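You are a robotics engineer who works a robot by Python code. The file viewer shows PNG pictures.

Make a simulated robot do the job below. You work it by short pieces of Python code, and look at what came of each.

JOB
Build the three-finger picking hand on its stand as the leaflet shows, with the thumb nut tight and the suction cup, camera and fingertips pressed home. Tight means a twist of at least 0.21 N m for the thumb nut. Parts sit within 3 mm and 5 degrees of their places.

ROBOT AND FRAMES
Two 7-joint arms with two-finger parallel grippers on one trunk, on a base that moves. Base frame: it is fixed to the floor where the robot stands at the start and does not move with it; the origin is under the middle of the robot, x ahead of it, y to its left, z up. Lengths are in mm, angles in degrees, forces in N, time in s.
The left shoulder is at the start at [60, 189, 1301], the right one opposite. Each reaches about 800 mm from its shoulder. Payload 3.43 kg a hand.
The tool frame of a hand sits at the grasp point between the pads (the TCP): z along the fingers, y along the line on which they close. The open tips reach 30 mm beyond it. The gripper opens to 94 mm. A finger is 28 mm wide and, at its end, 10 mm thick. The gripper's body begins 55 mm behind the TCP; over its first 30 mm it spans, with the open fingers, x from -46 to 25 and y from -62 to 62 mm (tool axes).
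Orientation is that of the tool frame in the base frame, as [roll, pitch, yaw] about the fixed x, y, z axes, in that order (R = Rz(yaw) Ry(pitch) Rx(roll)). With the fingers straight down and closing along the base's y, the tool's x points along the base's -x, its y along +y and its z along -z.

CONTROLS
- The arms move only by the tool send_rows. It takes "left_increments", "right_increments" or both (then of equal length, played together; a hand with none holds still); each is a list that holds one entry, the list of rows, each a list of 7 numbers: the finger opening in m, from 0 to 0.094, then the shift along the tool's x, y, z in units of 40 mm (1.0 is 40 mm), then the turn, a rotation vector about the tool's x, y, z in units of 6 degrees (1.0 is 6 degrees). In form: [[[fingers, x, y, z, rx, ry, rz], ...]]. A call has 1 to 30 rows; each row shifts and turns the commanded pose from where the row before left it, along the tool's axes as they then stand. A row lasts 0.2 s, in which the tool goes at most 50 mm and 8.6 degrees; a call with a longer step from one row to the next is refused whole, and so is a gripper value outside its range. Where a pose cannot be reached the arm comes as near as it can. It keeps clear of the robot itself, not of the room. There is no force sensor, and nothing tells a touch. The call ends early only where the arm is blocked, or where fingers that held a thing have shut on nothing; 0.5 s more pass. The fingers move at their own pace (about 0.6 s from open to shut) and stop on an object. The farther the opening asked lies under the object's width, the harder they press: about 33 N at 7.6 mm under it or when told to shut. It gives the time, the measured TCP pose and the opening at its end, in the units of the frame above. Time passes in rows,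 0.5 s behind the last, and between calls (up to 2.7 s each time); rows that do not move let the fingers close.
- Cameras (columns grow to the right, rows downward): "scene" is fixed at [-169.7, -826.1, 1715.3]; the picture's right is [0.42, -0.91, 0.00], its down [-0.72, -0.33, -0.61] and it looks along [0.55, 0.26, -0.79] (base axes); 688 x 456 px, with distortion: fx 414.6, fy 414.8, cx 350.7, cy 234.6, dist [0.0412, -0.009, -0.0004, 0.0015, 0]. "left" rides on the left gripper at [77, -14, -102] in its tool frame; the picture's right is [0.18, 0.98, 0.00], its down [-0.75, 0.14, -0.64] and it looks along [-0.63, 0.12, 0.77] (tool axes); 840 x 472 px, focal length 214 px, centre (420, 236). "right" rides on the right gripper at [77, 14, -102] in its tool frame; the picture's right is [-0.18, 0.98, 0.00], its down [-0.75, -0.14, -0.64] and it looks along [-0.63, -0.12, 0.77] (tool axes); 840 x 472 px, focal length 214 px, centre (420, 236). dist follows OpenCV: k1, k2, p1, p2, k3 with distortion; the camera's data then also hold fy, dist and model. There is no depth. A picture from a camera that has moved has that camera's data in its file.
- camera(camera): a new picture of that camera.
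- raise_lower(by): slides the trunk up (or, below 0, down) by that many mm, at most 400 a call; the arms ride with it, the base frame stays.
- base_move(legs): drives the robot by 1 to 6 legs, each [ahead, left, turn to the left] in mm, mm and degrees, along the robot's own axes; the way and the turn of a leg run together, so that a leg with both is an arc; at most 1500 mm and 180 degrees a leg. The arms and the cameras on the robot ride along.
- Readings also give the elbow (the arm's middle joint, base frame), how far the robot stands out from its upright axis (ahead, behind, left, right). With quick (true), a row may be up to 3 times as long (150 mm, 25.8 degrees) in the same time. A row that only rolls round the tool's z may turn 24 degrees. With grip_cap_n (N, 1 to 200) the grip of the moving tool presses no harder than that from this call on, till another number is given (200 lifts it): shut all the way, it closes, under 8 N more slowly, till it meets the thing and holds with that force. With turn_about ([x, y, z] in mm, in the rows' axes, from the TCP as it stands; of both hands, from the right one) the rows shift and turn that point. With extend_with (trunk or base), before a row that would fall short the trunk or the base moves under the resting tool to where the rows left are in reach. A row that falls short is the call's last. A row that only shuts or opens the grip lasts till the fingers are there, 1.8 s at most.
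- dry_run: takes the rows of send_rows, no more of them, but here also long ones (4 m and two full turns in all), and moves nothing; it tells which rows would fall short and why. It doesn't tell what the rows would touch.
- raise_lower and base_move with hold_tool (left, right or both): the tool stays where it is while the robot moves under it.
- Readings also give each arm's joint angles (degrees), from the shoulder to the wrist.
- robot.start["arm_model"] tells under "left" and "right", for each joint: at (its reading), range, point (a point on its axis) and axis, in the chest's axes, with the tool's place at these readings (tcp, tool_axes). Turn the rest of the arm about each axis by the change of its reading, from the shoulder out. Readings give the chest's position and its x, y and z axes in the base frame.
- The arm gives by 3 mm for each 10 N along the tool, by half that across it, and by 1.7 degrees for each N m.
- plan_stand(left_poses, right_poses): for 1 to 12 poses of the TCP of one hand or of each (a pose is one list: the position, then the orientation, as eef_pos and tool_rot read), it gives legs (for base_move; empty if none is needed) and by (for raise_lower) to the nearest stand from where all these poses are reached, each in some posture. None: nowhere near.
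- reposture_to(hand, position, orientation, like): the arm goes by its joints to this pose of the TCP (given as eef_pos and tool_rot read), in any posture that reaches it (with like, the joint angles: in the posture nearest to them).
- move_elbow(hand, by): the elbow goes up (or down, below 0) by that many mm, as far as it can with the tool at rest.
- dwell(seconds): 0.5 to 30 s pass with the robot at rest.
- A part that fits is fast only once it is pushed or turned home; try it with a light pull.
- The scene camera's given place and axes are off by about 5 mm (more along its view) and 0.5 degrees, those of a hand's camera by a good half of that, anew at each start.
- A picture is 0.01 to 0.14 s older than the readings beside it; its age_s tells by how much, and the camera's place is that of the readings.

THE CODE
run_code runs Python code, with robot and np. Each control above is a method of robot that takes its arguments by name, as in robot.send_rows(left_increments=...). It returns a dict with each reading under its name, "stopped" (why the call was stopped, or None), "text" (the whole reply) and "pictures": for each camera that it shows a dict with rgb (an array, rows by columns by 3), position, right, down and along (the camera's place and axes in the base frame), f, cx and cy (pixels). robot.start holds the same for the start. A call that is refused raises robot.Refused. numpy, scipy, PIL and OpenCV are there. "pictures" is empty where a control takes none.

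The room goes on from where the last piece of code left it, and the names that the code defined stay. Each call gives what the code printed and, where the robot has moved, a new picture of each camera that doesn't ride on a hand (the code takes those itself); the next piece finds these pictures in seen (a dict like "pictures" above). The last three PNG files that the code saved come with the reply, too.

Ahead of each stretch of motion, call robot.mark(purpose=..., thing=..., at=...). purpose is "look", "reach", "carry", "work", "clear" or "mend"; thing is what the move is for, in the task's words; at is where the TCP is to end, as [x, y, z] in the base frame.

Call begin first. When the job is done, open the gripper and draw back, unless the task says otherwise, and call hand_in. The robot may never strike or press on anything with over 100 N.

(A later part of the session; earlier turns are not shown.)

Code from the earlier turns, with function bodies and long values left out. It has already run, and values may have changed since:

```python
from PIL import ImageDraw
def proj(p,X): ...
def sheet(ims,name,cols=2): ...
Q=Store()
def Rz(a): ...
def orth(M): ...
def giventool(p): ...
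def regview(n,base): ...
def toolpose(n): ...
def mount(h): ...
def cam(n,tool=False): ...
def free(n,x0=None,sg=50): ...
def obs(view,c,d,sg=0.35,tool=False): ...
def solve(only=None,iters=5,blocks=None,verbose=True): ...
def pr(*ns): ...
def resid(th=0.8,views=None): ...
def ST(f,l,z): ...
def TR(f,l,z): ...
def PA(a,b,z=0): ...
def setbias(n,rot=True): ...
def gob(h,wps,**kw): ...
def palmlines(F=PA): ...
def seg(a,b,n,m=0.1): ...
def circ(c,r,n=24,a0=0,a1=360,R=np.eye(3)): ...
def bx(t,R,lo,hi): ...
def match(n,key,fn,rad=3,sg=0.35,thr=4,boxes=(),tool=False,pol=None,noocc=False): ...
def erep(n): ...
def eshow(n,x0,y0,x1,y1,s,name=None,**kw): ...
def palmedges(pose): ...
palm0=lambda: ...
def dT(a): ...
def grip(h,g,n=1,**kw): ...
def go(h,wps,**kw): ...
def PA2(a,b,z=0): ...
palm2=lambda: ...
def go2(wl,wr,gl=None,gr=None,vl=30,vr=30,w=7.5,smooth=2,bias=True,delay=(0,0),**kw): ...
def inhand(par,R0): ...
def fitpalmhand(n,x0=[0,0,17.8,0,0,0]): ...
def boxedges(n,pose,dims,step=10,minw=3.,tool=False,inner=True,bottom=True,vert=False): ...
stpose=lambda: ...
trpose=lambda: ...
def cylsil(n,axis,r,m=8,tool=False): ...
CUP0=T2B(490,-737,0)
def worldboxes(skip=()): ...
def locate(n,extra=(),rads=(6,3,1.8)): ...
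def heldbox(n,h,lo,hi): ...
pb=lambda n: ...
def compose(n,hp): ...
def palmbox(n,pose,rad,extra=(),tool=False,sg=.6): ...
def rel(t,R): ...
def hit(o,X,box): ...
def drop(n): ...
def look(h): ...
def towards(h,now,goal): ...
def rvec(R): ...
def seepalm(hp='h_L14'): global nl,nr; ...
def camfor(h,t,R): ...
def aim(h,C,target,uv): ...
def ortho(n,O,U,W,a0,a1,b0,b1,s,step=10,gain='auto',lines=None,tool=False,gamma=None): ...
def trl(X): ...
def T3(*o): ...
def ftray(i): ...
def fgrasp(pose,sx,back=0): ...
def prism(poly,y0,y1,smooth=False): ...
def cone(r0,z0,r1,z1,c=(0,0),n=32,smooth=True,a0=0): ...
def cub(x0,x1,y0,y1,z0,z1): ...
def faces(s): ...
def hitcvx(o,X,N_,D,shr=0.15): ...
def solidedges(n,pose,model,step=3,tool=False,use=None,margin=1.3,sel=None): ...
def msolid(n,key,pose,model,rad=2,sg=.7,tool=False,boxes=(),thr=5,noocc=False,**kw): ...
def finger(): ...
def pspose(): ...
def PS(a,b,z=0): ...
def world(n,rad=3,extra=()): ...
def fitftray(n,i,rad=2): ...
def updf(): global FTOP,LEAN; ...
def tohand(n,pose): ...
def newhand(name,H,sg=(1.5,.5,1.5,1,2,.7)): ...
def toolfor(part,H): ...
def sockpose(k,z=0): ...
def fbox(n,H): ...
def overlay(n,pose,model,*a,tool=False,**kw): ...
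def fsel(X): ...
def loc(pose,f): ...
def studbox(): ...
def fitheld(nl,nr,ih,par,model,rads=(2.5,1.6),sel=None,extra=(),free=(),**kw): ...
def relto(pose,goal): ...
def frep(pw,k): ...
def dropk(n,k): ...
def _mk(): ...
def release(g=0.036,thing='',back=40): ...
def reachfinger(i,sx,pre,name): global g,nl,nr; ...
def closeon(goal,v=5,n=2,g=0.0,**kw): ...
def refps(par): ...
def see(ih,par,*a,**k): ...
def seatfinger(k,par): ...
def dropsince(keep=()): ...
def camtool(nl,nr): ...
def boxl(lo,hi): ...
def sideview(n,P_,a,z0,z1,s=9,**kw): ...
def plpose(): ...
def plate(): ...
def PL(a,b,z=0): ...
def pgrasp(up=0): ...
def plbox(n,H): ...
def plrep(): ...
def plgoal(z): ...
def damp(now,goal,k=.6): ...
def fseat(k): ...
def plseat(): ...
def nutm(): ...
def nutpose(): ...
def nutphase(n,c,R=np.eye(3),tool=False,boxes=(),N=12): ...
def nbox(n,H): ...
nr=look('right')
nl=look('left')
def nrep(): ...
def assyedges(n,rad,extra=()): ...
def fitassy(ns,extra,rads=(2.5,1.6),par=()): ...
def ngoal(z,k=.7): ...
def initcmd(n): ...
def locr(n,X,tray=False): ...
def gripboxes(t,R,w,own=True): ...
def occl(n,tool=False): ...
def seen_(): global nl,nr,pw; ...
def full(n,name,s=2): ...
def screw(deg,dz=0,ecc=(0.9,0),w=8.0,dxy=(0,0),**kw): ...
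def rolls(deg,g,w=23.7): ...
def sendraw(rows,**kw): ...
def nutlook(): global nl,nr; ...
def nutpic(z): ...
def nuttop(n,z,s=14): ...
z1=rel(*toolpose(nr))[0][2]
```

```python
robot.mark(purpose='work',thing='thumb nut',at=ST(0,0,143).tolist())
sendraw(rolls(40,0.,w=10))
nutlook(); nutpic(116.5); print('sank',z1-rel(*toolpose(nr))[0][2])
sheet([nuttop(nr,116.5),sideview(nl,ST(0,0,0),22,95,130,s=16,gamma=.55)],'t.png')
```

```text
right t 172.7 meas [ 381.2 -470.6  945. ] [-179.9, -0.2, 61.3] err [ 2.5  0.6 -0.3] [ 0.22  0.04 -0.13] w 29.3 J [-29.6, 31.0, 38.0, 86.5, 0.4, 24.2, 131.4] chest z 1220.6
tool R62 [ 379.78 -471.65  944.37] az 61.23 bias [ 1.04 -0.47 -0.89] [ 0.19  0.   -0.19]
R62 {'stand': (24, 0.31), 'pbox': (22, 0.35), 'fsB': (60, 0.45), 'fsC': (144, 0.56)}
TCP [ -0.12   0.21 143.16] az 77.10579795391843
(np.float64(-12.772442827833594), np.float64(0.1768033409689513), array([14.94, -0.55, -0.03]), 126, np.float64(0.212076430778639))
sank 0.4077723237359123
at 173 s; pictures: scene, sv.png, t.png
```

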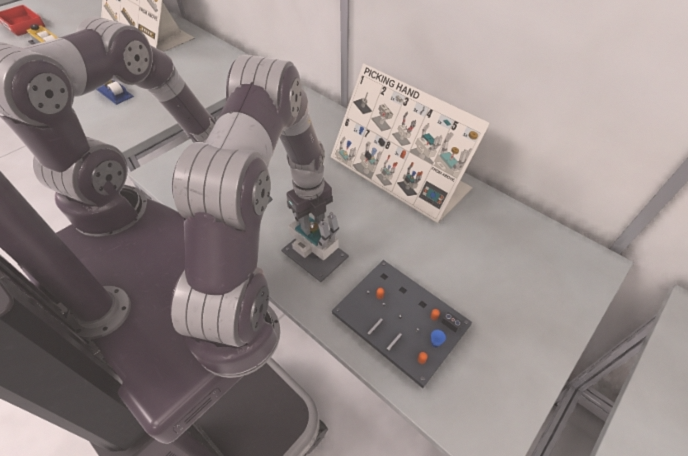

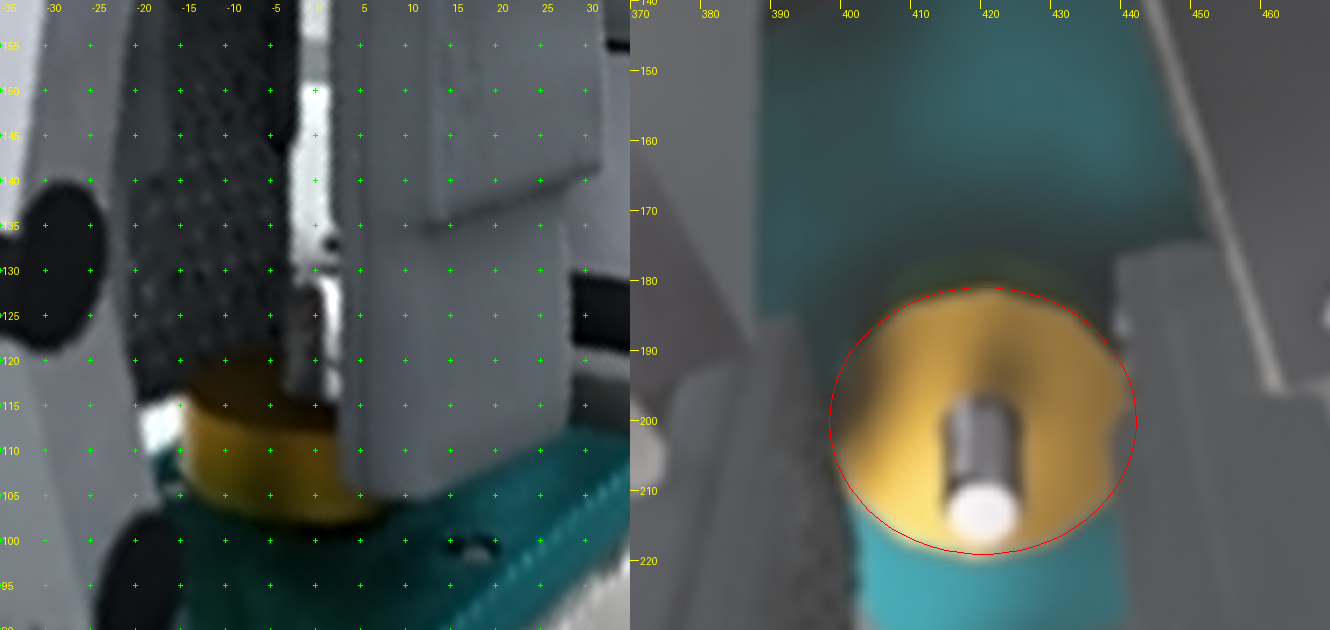

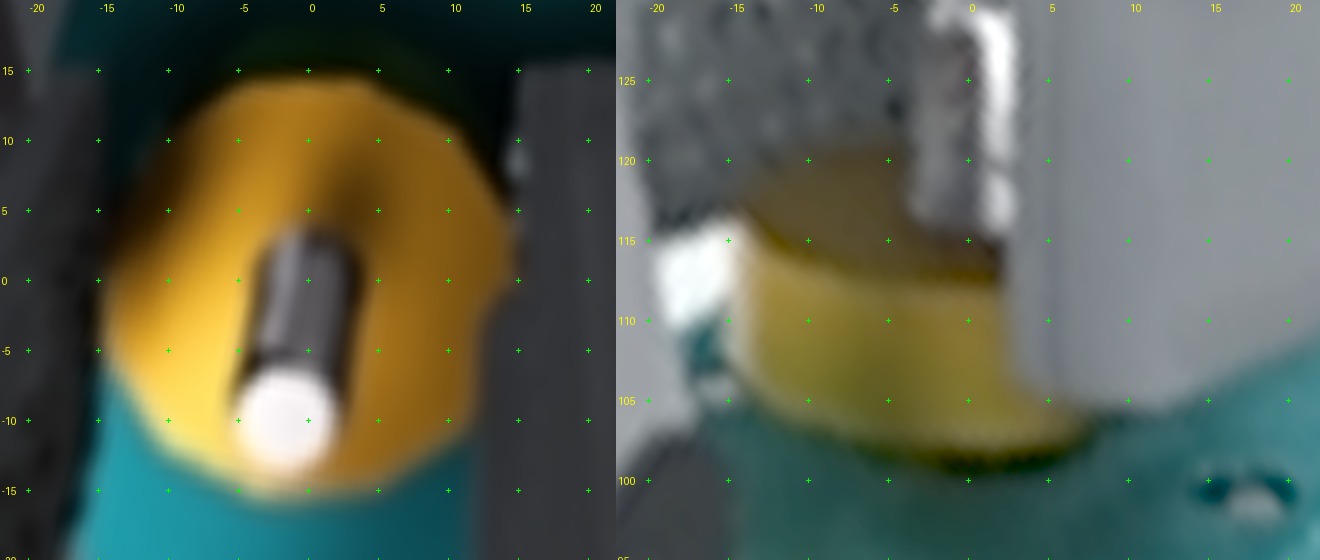

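```python
robot.mark(purpose='work',thing='thumb nut',at=ST(0,0,143).tolist())
r=sendraw([[0,0,0,0,0,0,0]]*2+rolls(12,0.,w=4),grip_cap_n=24)
nutlook(); nutpic(116.5); print('sank',z1-rel(*toolpose(nr))[0][2])
sheet([nuttop(nr,116.5),sideview(nl,ST(0,0,0),22,95,130,s=16,gamma=.55)],'t.png'); print(r['text'])
```

```text
right t 174.1 meas [ 381.3 -471.5  944. ] [180.0, 0.0, 49.2] err [ 2.6 -0.3 -1.3] [-0.    0.05 -0.23] w 28.1 J [-29.6, 31.0, 38.0, 86.6, 0.3, 24.2, 143.7] chest z 1220.5
tool R63 [ 379.14 -472.2   943.9 ] az 48.99 bias [ 0.4  -1.02 -1.36] [ 0.12 -0.1  -0.44]
R63 {'stand': (26, 0.23), 'pbox': (27, 0.33), 'palm': (1, 0.15), 'fsB': (28, 0.42), 'fsC': (163, 0.5)}
TCP [ -0.58  -0.5  142.69] az 64.86302257105069
(np.float64(-0.526698089969953), np.float64(0.2271329955885651), array([14.92,  0.12, -0.06]), 117, np.float64(0.1488925566269268))
sank 0.8802282336841927
t: 174.1
left_eef_pos: [415.5, -284.7, 929.1]
left_tool_rot: [-156.5, 16.9, 158.9]
left_gripper_width: 70.0
left_joint angles: [18.4, -2.2, 90.1, 71.5, 64.9, 31.4, -86.2]
left_elbow: [264.5, -192.5, 1351.7]
right_eef_pos: [381.3, -471.5, 944.0]
right_tool_rot: [180.0, 0.0, 49.2]
right_gripper_width: 28.1
right_joint angles: [-29.6, 31.0, 38.0, 86.6, 0.3, 24.2, 143.7]
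right_elbow: [238.5, -505.9, 1383.0]
right joints allow a turn about the tool's z of: [20.0, -310.0]
trunk travel left (down, up): [-794.0, 196.0]
robot x, y, heading: [-2.8, -364.5, -16.6]
stands out: [466.0, 265.0, 330.0, 277.0]
chest position: [0.8, -361.2, 1220.5]
chest axes: [[0.9584, -0.2854, -0.0013], [0.2854, 0.9584, -0.0008], [0.0015, 0.0004, 1.0]]
at 174 s; pictures: scene, sv.png, t.png
```

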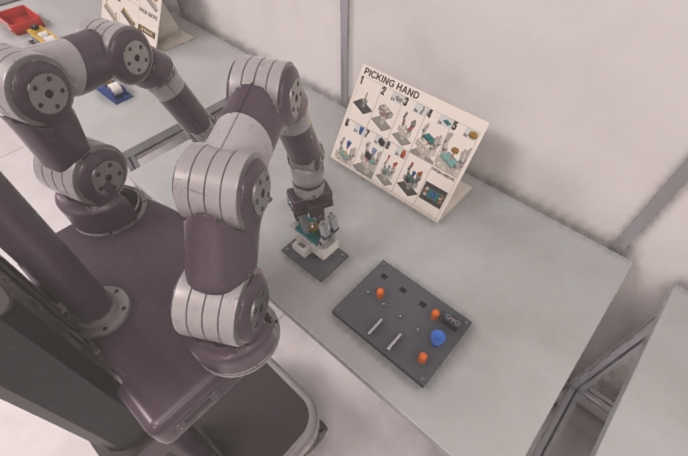

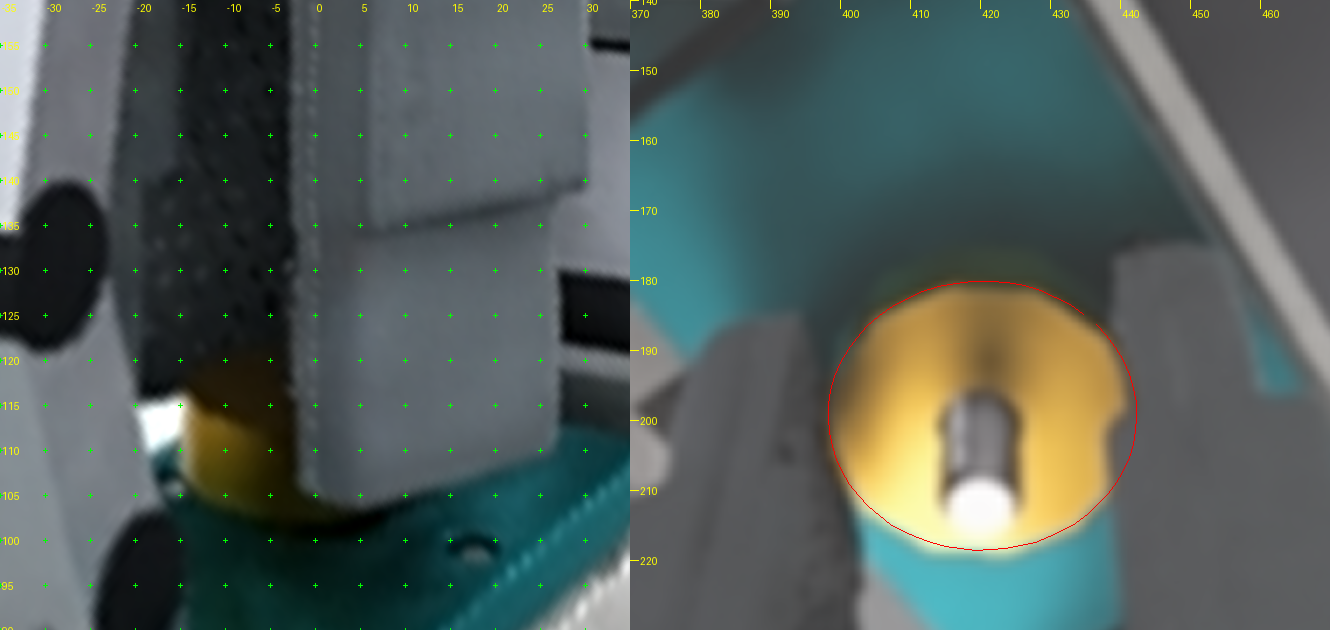

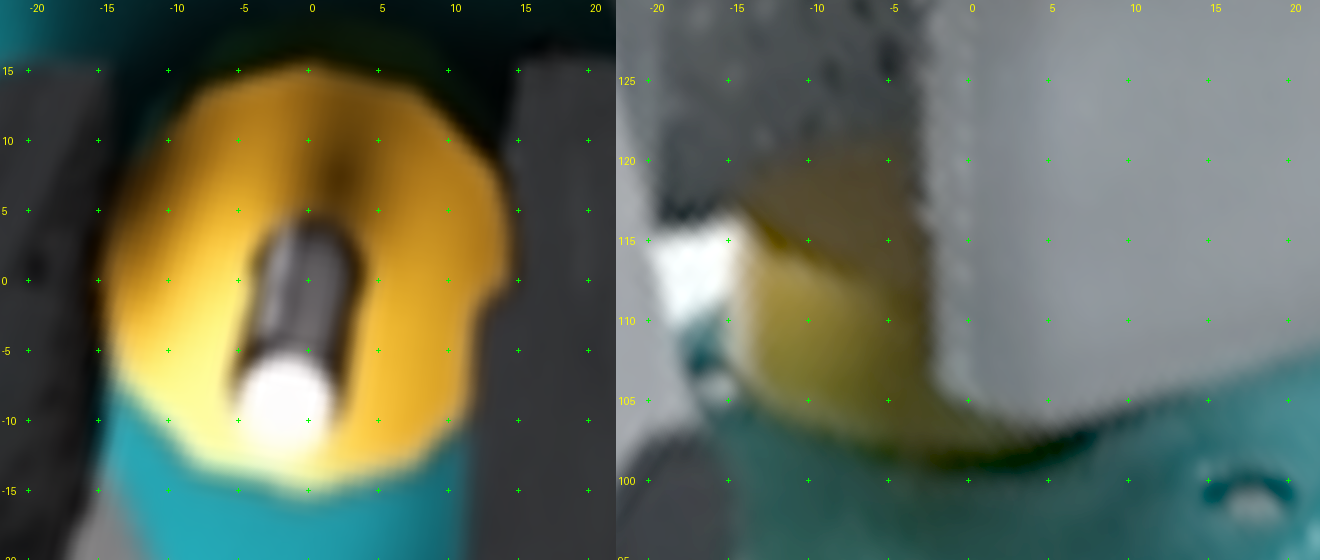

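```python
robot.mark(purpose='work',thing='thumb nut',at=ST(0,0,138.5).tolist())
rows=[[.035,0,0,0,0,0,0]]+[[.035,0,0,4.7/6/40,0,0,-44.2/6/6]]*6+[[.035,0,0,0,0,0,0],[0,0,0,0,0,0,0]]
r=sendraw(rows,grip_cap_n=200)
nutlook(); nutpic(116.5)
sheet([nuttop(nr,116.5),sideview(nl,ST(0,0,0),22,95,130,s=16,gamma=.55)],'t.png'); full(nl,'l.png')
```

```text
right t 176.4 meas [ 380.1 -471.4  938.4] [-180.0, 0.0, 93.4] err [ 1.3 -0.2 -2.2] [-0.    0.05 -0.23] w 27.9 J [-29.6, 32.0, 38.1, 86.1, 0.0, 23.9, 99.6] chest z 1220.6
tool R64 [ 379.9  -472.48  938.9 ] az 93.27 bias [ 1.15 -1.3  -1.65] [-0.01  0.05 -0.36]
R64 {'stand': (15, 0.13), 'pbox': (13, 0.24), 'lbox': (15, 0.33), 'palm': (14, 0.12), 'fsA': (42, 0.48), 'fsC': (120, 0.62)}
TCP [  0.22  -0.56 137.69] az 109.13801447518276
(np.float64(12.936977326941637), np.float64(0.15087232167649045), array([14.79,  0.09, -0.2 ]), 69, np.float64(0.14827553546498604))
at 176 s; pictures: scene, sv.png, t.png, l.png
```

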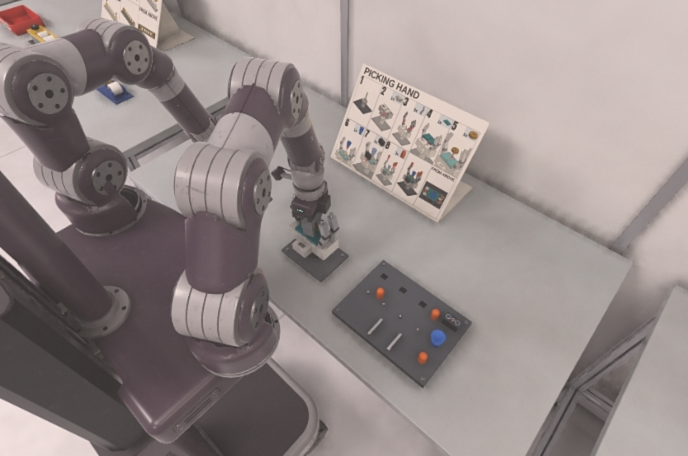

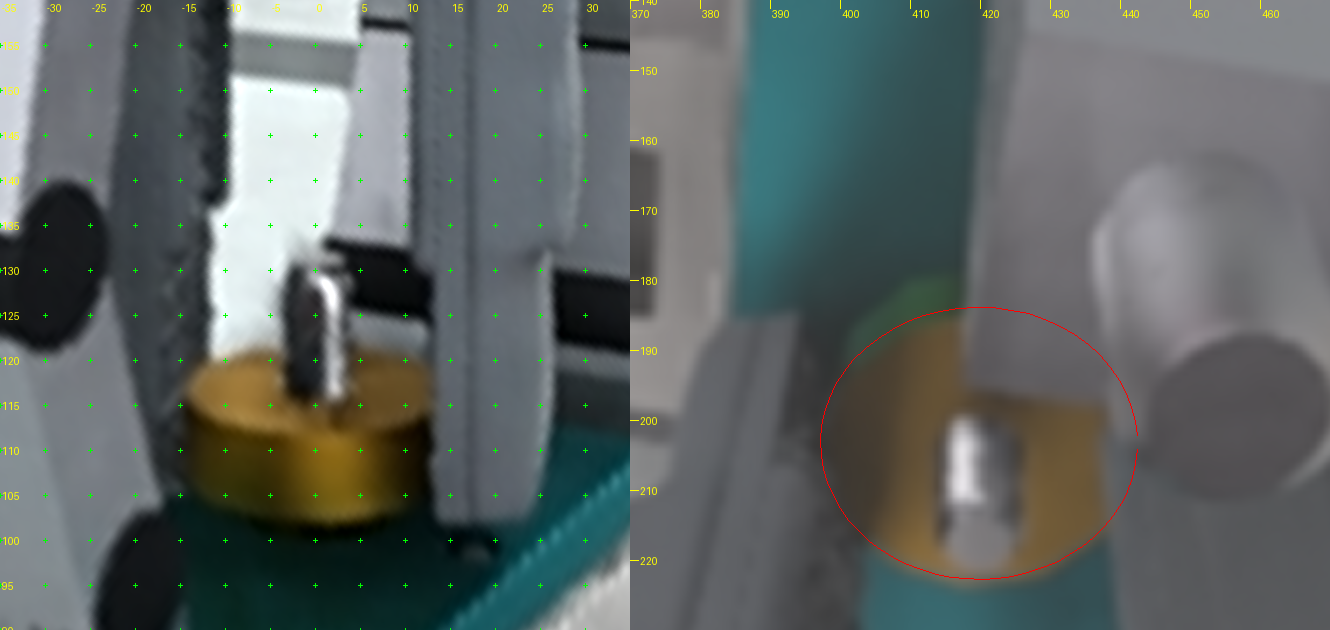

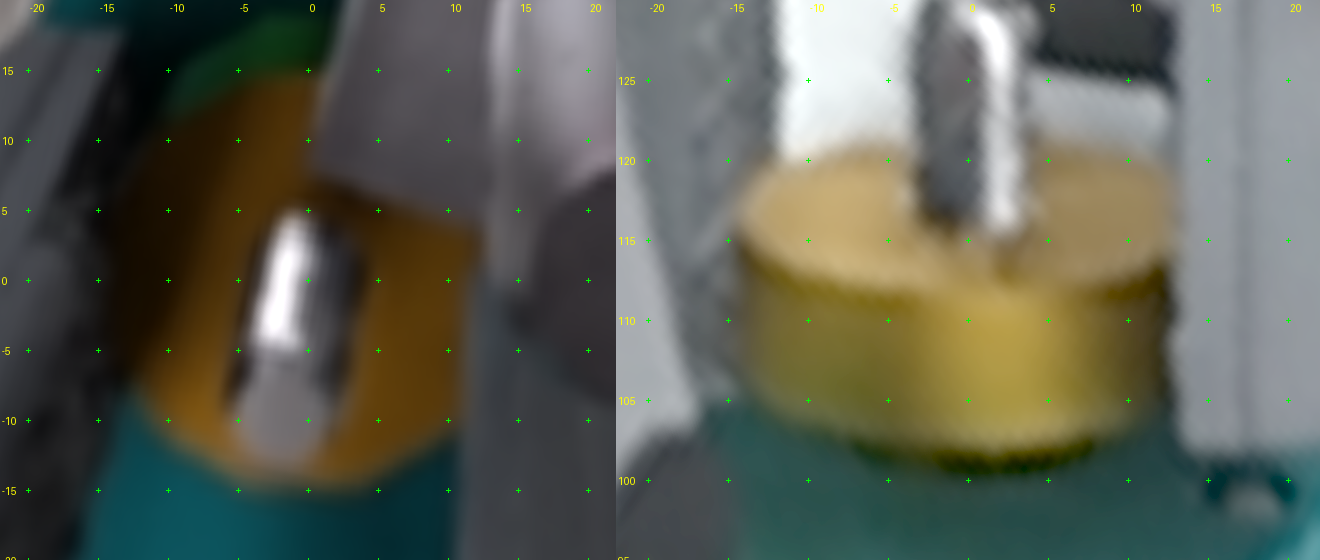

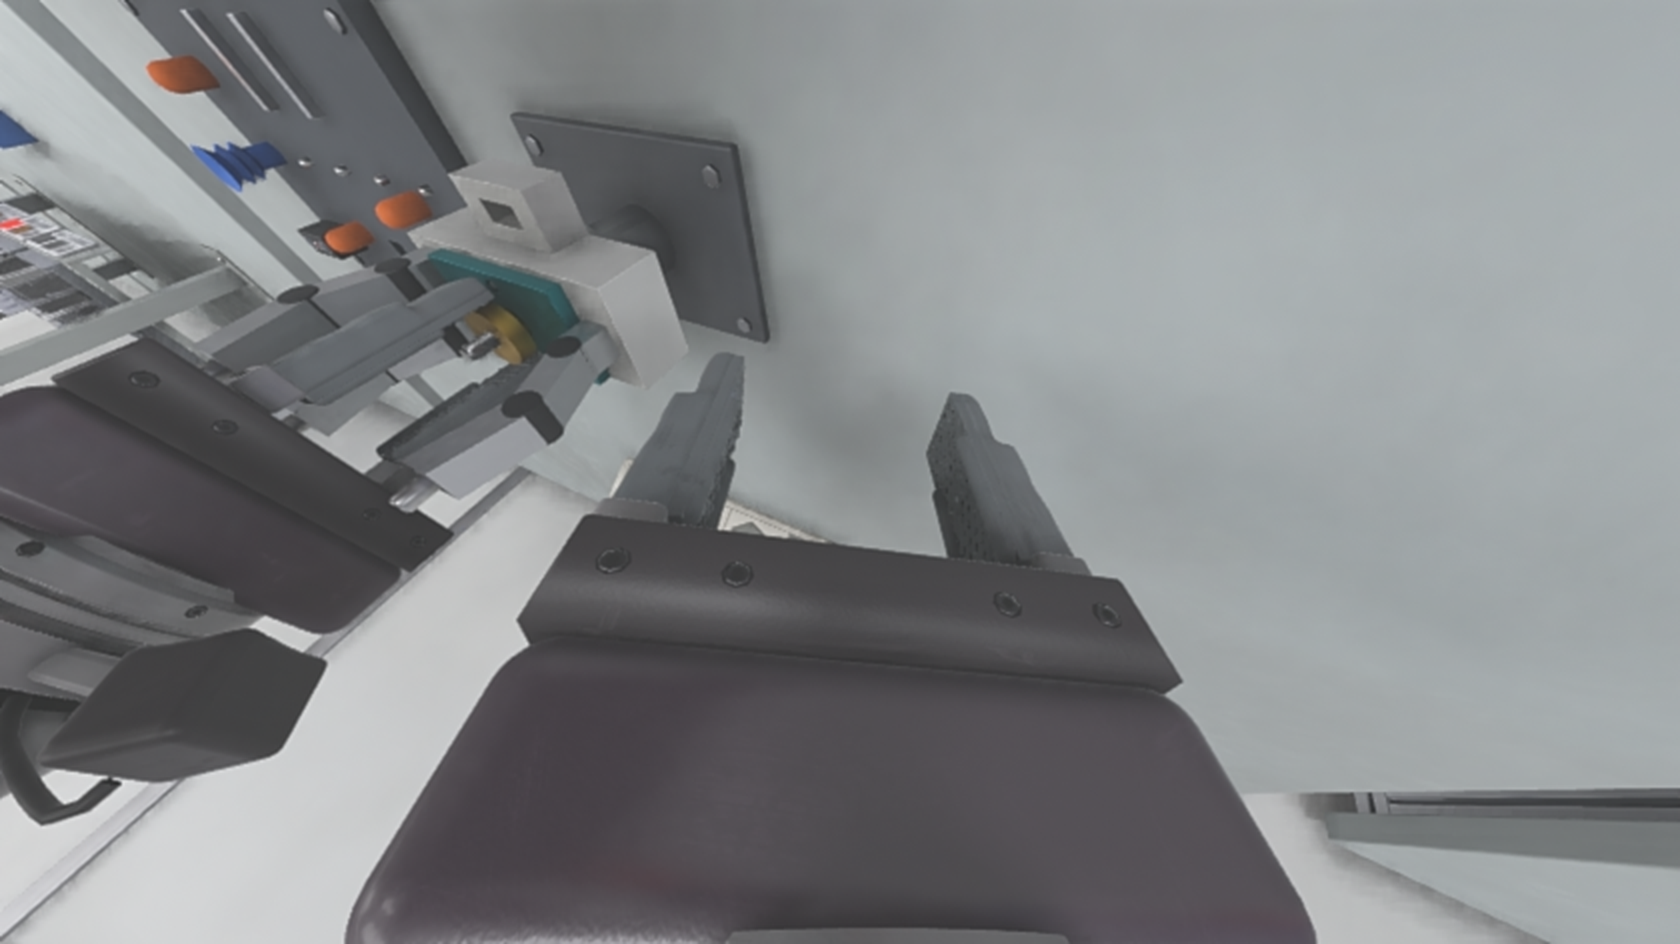

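```python
robot.mark(purpose='work',thing='thumb nut',at=ST(0,0,137.7).tolist())
r=sendraw(rolls(10,0.,w=5))
nutlook(); nutpic(116.5)
sheet([nuttop(nr,116.5),sideview(nl,ST(0,0,0),22,95,130,s=16,gamma=.55)],'t.png')
```

```text
right t 177.4 meas [ 380.1 -470.8  938.5] [-180.0, 0.1, 83.9] err [ 1.3  0.4 -2.1] [-0.1   0.06  0.27] w 27.1 J [-29.8, 32.0, 38.0, 86.0, -0.1, 23.9, 109.3] chest z 1220.6
tool R65 [ 379.83 -471.63  938.88] az 83.85 bias [ 1.07 -0.45 -1.67] [-0.04  0.07  0.22]
R65 {'stand': (15, 0.24), 'pbox': (1, 0.3), 'lbox': (10, 0.14), 'palm': (4, 0.22), 'fsA': (34, 0.68), 'fsB': (40, 0.6), 'fsC': (64, 0.54)}
TCP [ -0.08   0.24 137.67] az 99.72340505989226
(np.float64(-2.4301691760086137), np.float64(0.20405322047441196), array([14.31, -0.92,  1.02]), 63, np.float64(0.27952356541532297))
at 177 s; pictures: scene, sv.png, t.png
```

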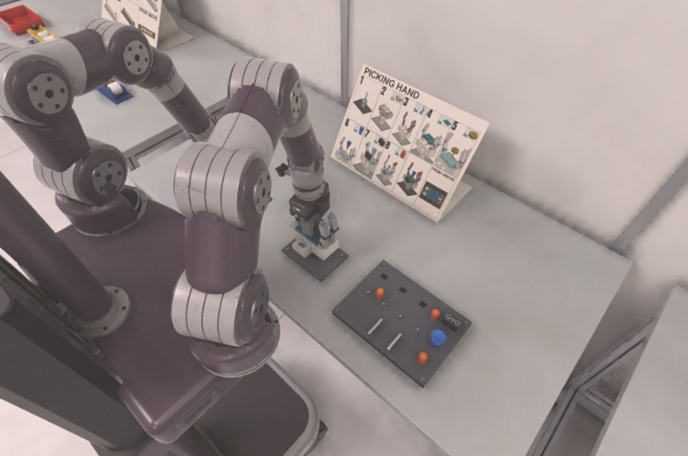

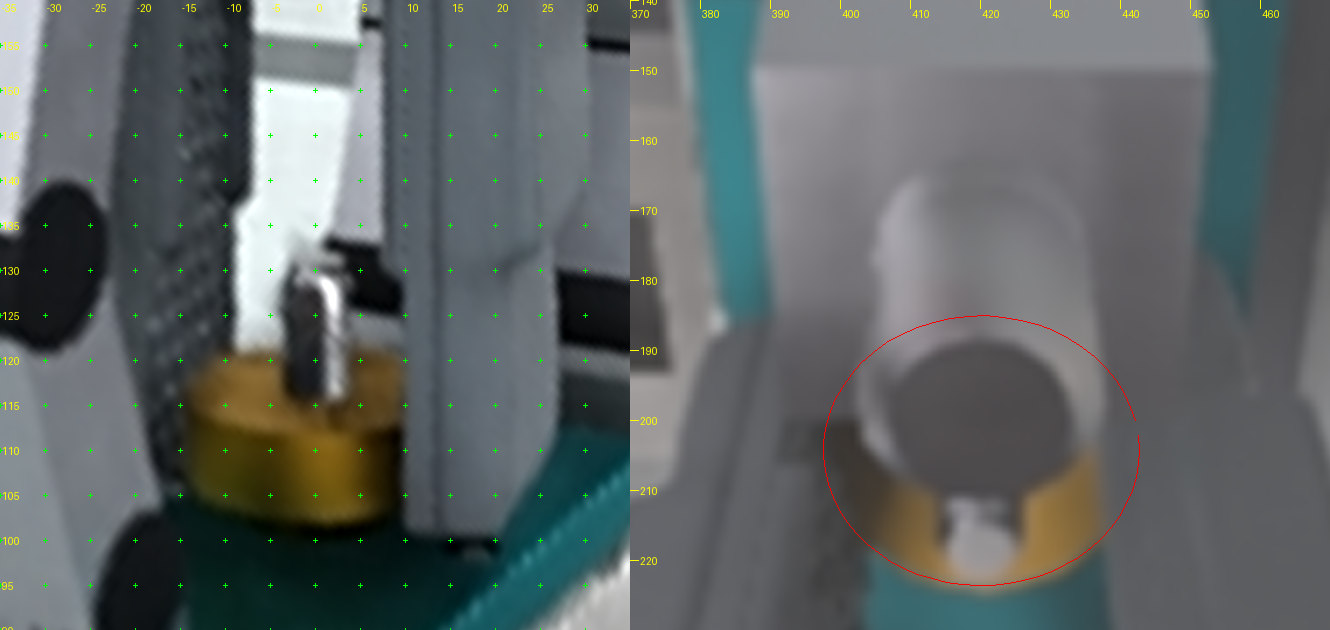

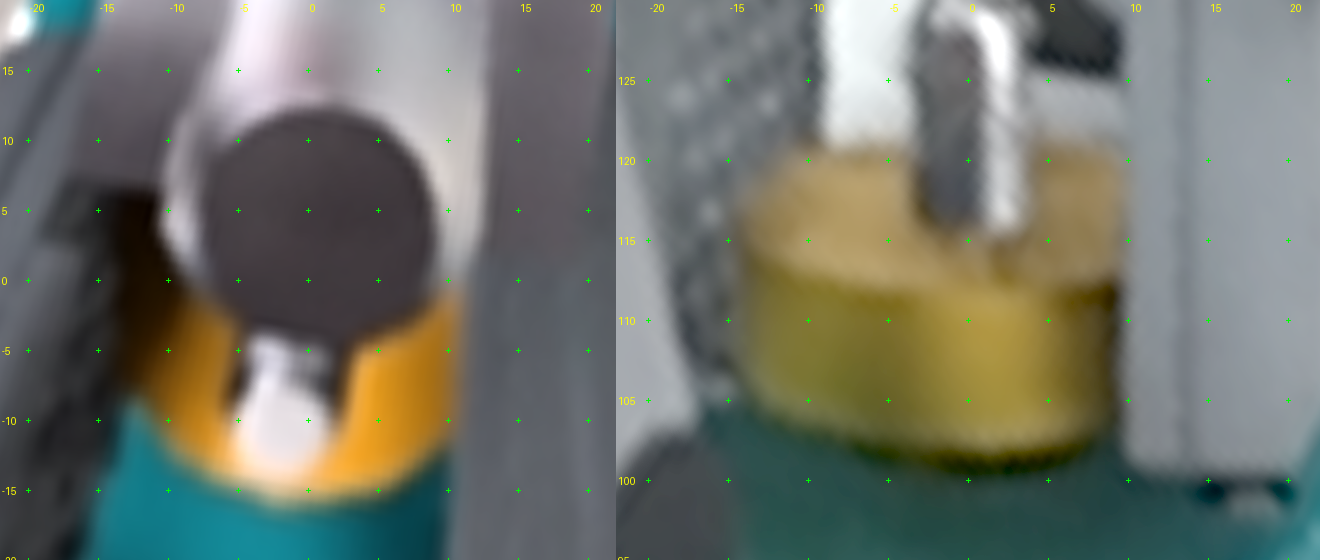

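```python
robot.mark(purpose='work',thing='thumb nut',at=ST(0,0,137.7).tolist())
r=sendraw(rolls(24,0.,w=8))
nutlook(); nutpic(116.5)
sheet([nuttop(nr,116.5),sideview(nl,ST(0,0,0),22,95,130,s=16,gamma=.55)],'t.png')
```

```text
right t 178.7 meas [ 380.2 -470.9  938.6] [-179.9, 0.0, 59.9] err [ 1.4  0.3 -2. ] [0.05 0.14 0.27] w 28.5 J [-29.7, 31.9, 38.1, 86.2, 0.0, 23.7, 133.2] chest z 1220.6
tool R66 [ 379.86 -471.63  938.8 ] az 59.78 bias [ 1.11 -0.45 -1.75] [0.05 0.03 0.16]
R66 {'stand': (26, 0.22), 'pbox': (21, 0.36), 'fsB': (55, 0.44), 'fsC': (151, 0.54)}
TCP [ -0.05   0.25 137.6 ] az 75.65650363529872
(np.float64(4.4569612457221925), np.float64(0.19174756086631628), array([14.93, -0.61,  0.04]), 107, np.float64(0.18699543934765692))
at 179 s; pictures: scene, sv.png, t.png
```

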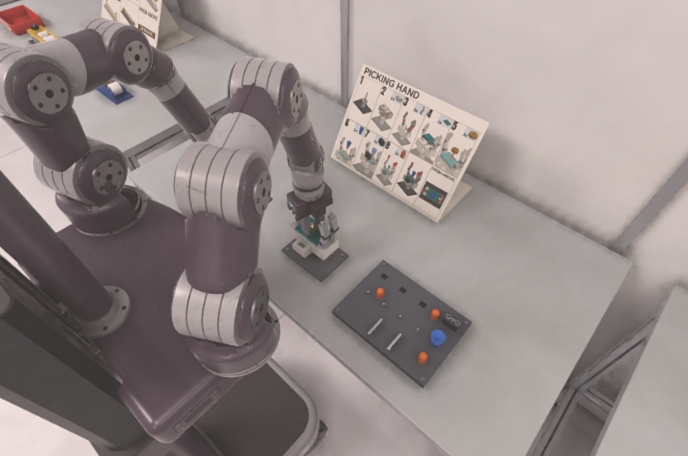

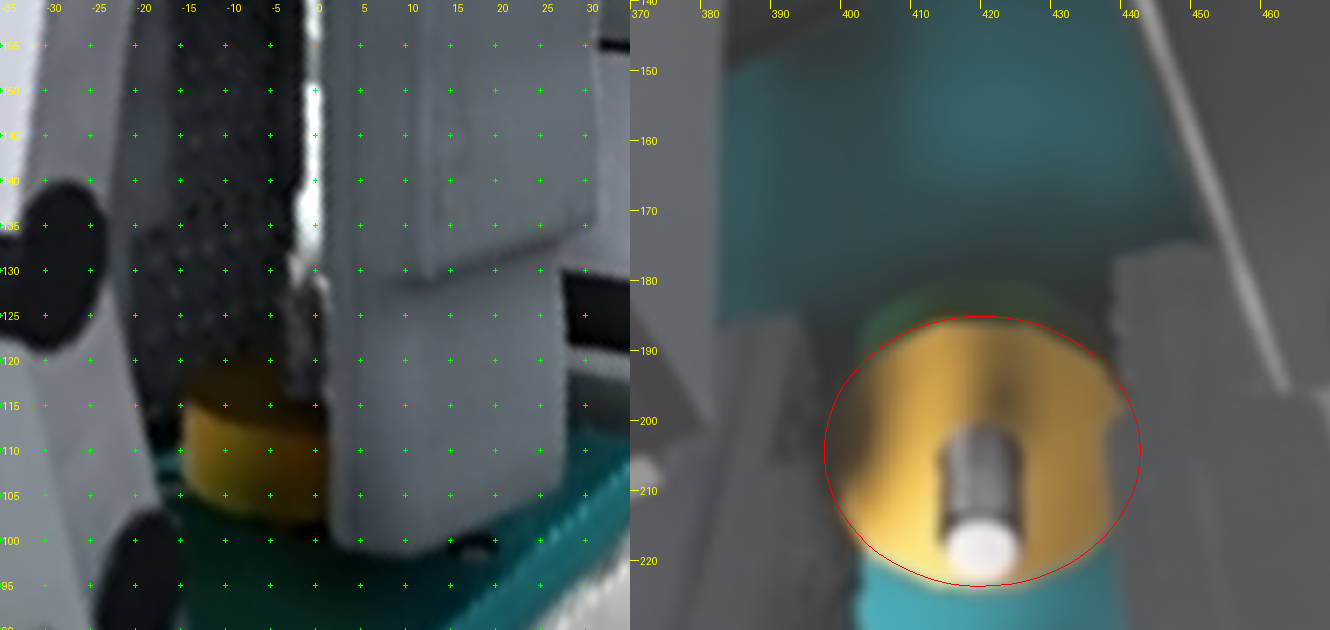

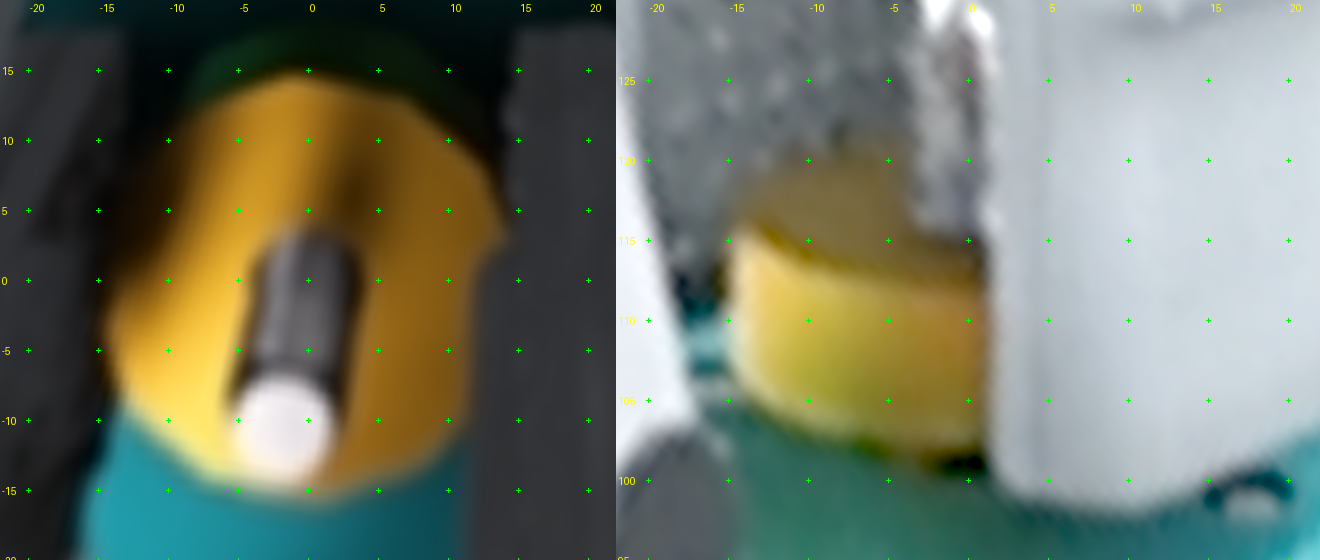

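```python
robot.mark(purpose='work',thing='thumb nut',at=ST(0,0,137.7).tolist())
r=sendraw(rolls(22,0.,w=8))
nutlook(); nutpic(116.5)
sheet([nuttop(nr,116.5),sideview(nl,ST(0,0,0),22,95,130,s=16,gamma=.55)],'t.png'); full(nr,'r.png')
```

```text
right t 179.7 meas [ 378.7 -473.   939.1] [179.9, 0.1, 37.7] err [-0.1 -1.8 -1.5] [-0.14  0.07  0.07] w 28.4 J [-29.7, 31.8, 38.1, 86.4, -0.2, 23.5, 155.7] chest z 1220.6
tool R67 [ 378.69 -472.7   939.02] az 37.51 bias [-0.06 -1.52 -1.53] [-0.06 -0.04 -0.12]
R67 {'stand': (26, 0.22), 'pbox': (37, 0.25), 'lbox': (2, 0.18), 'fsA': (16, 0.41), 'fsB': (18, 0.52), 'fsC': (165, 0.44)}
TCP [ -0.88  -1.1  137.81] az 53.38021727853276
(np.float64(-5.519795674966595), np.float64(0.1622912085353445), array([14.99,  0.84,  0.12]), 111, np.float64(0.08235142486383122))
at 180 s; pictures: scene, sv.png, t.png, r.png
```

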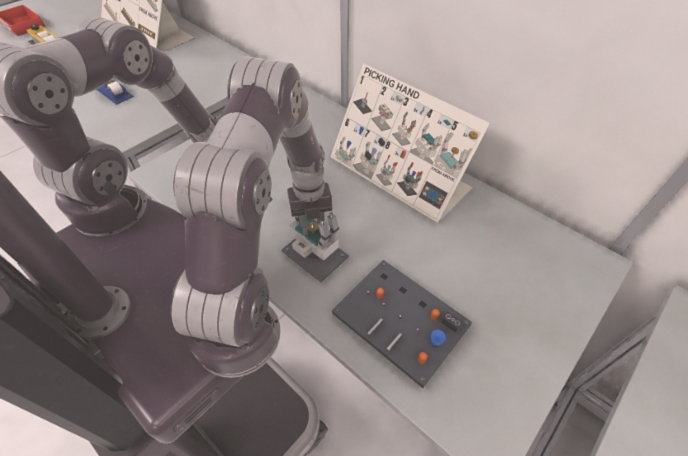

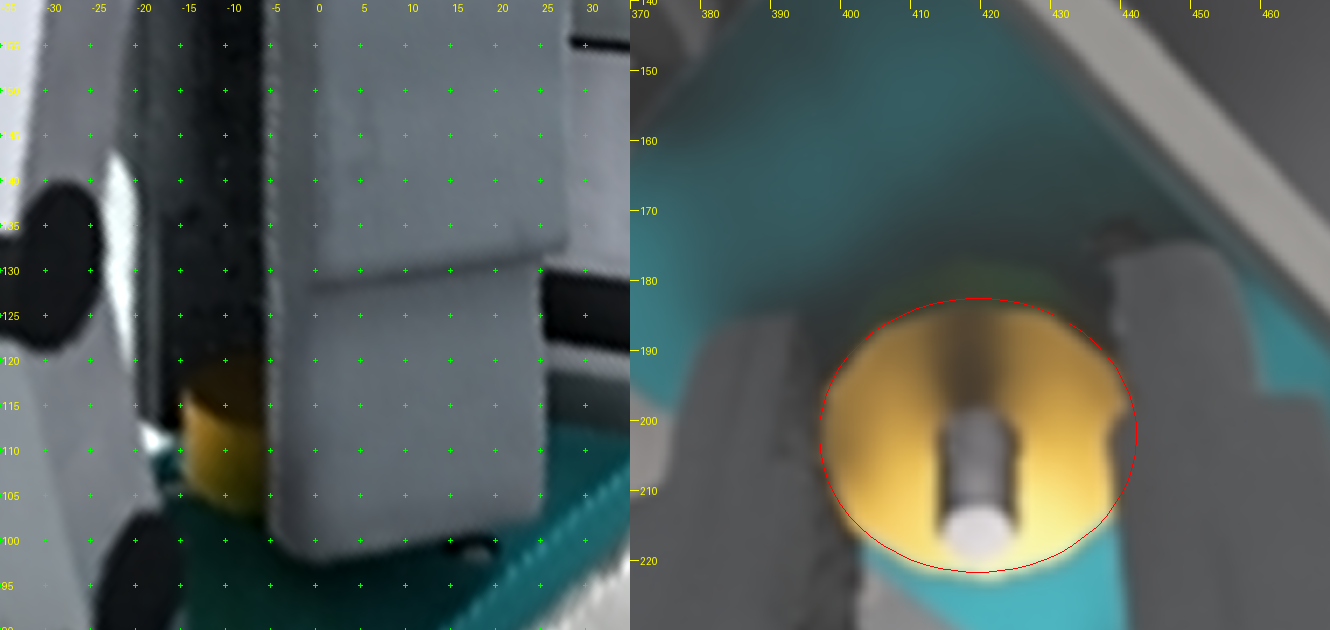

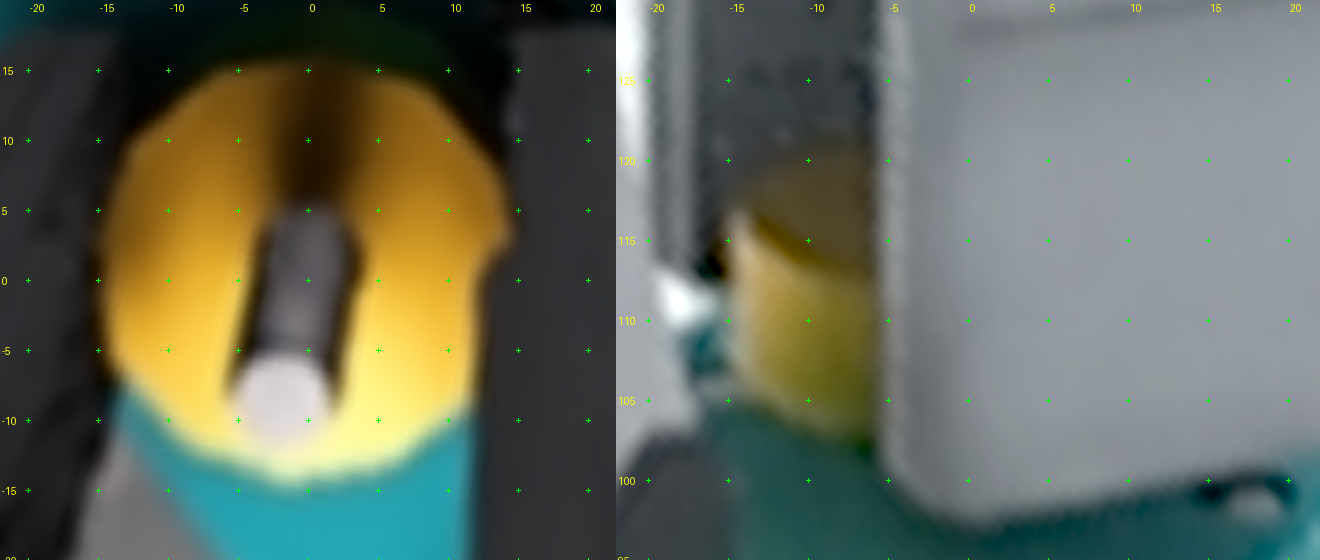

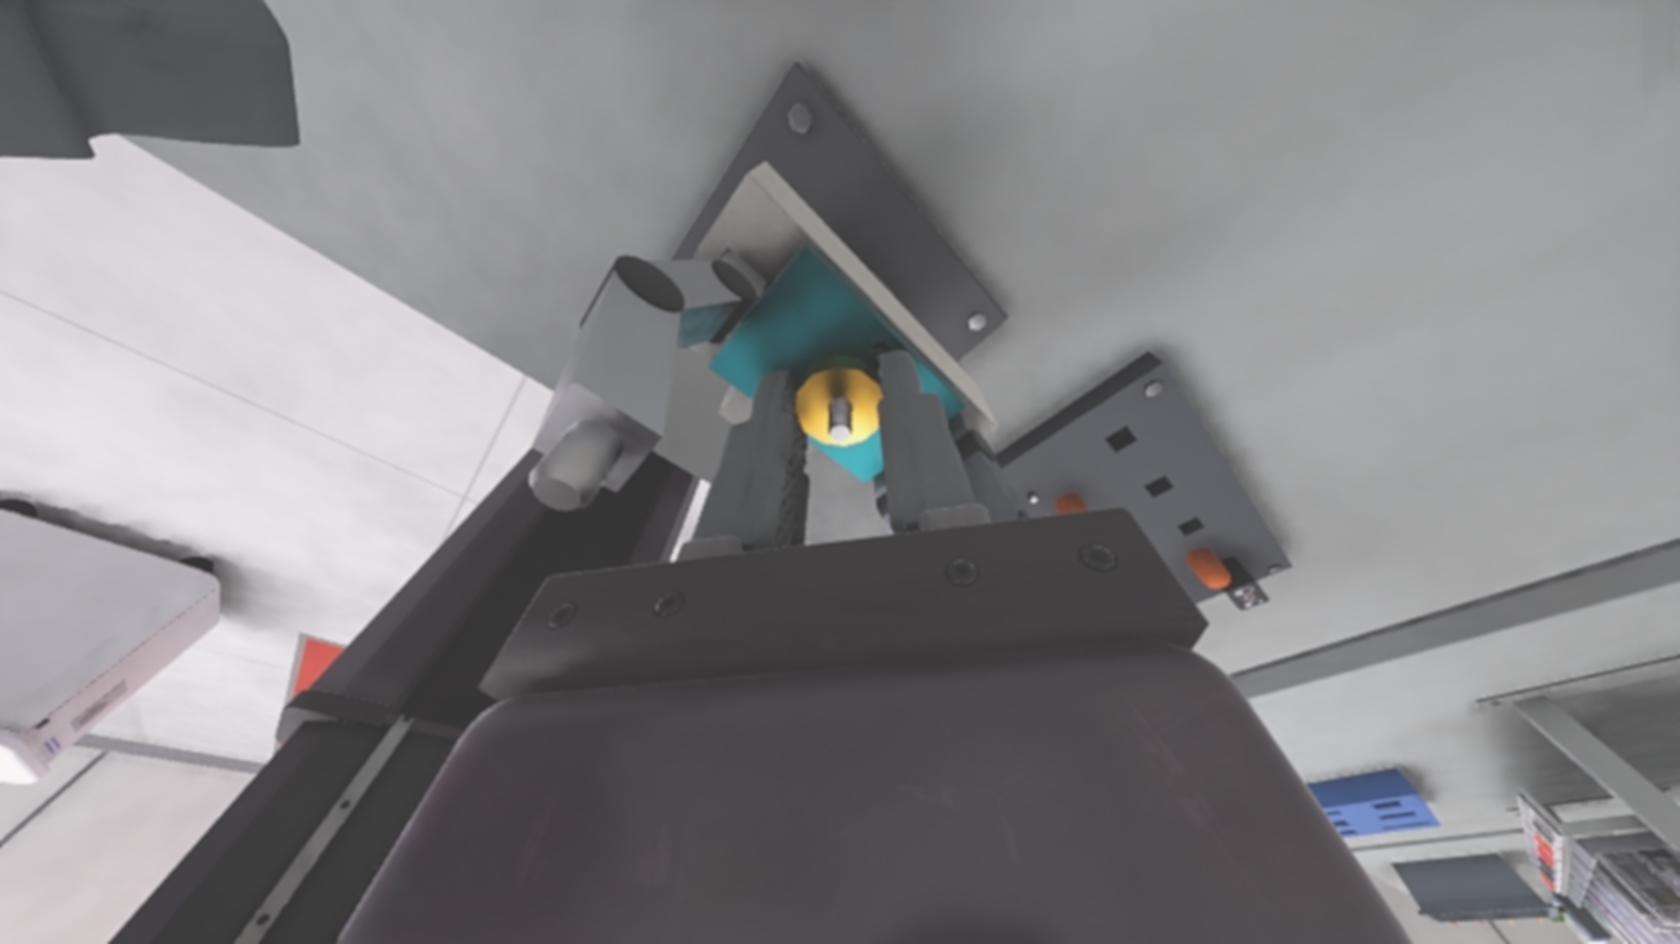

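```python
robot.mark(purpose='clear',thing='thumb nut',at=ST(0,0,240).tolist())
r=sendraw([[.036,0,0,0,0,0,0]])
nutlook(); nutpic(116.5)
ims=[]
for n in ['L1','L2','L3','L4','L8','L13','L19','L43','R5','R10','R11','R13','R22','R23','R27','R37','R45',nl]:
    c=cam(n); X=np.array([CUP0[0],CUP0[1],Q['zt']+42]); u,v=proj(c,X); d=np.linalg.norm(X-c['position']); print(n,u.round(),v.round(),d.round(),trl(c['position']))
    if 0<u<840 and 0<v<472:
        im=sideview(n,X,28,5,80,s=5); ImageDraw.Draw(im).text((100,20),n,fill=(255,0,0)); ims.append(im)
sheet(ims,'c.png',6)
```

```text
right t 180.4 meas [ 380.1 -470.9  940. ] [179.9, 0.2, 37.6] err [ 1.3  0.3 -0.6] [-0.2   0.15 -0.03] w 36.5 J [-29.8, 31.8, 38.1, 86.4, -0.2, 23.7, 155.9] chest z 1220.6
tool R68 [ 378.38 -471.65  939.02] az 37.51 bias [-0.37 -0.47 -1.53] [-0.08  0.05 -0.12]
R68 {'stand': (24, 0.18), 'pbox': (33, 0.34), 'lbox': (3, 0.21), 'fsB': (26, 0.51), 'fsC': (158, 0.49)}
TCP [ -1.47  -0.18 137.81] az 53.382535157967574
(np.float64(-4.171427255638517), np.float64(0.14040718795829804), array([14.95,  0.59, -0.86]), 168, np.float64(0.09959972095919305))
L1 144.0 32.0 589.0 [-43.78 300.96 473.52]
L2 86.0 25.0 540.0 [-43.71 301.24 404.29]
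L3 226.0 311.0 708.0 [198.72 519.16 322.01]
L4 173.0 374.0 848.0 [259.4  686.   227.55]
L8 77.0 359.0 859.0 [264.8  696.19 225.58]
L13 50.0 233.0 703.0 [ 37.16 545.9  320.67]
L19 118.0 81.0 644.0 [-121.47  514.4   203.61]
L43 119.0 81.0 644.0 [-121.05  514.38  203.43]
R5 294.0 180.0 265.0 [-121.02   19.67  249.11]
R10 558.0 -414.0 258.0 [ 29.77  22.82 266.8 ]
R11 686.0 -845.0 221.0 [ 36.03  24.63 221.28]
R13 236.0 136.0 467.0 [-63.87 270.62 323.37]
R22 356.0 248.0 255.0 [ 59.52  55.19 235.23]
R23 9.0 244.0 519.0 [-74.73 333.69 321.07]
R27 445.0 282.0 212.0 [-27.24  69.95 169.74]
R37 -27.0 -35.0 216.0 [-107.03   42.77  171.01]
R45 785.0 167.0 455.0 [ 76.83 291.19 263.94]
L73 120.0 82.0 644.0 [-120.84  515.13  203.3 ]
at 180 s; pictures: scene, sv.png, c.png
```

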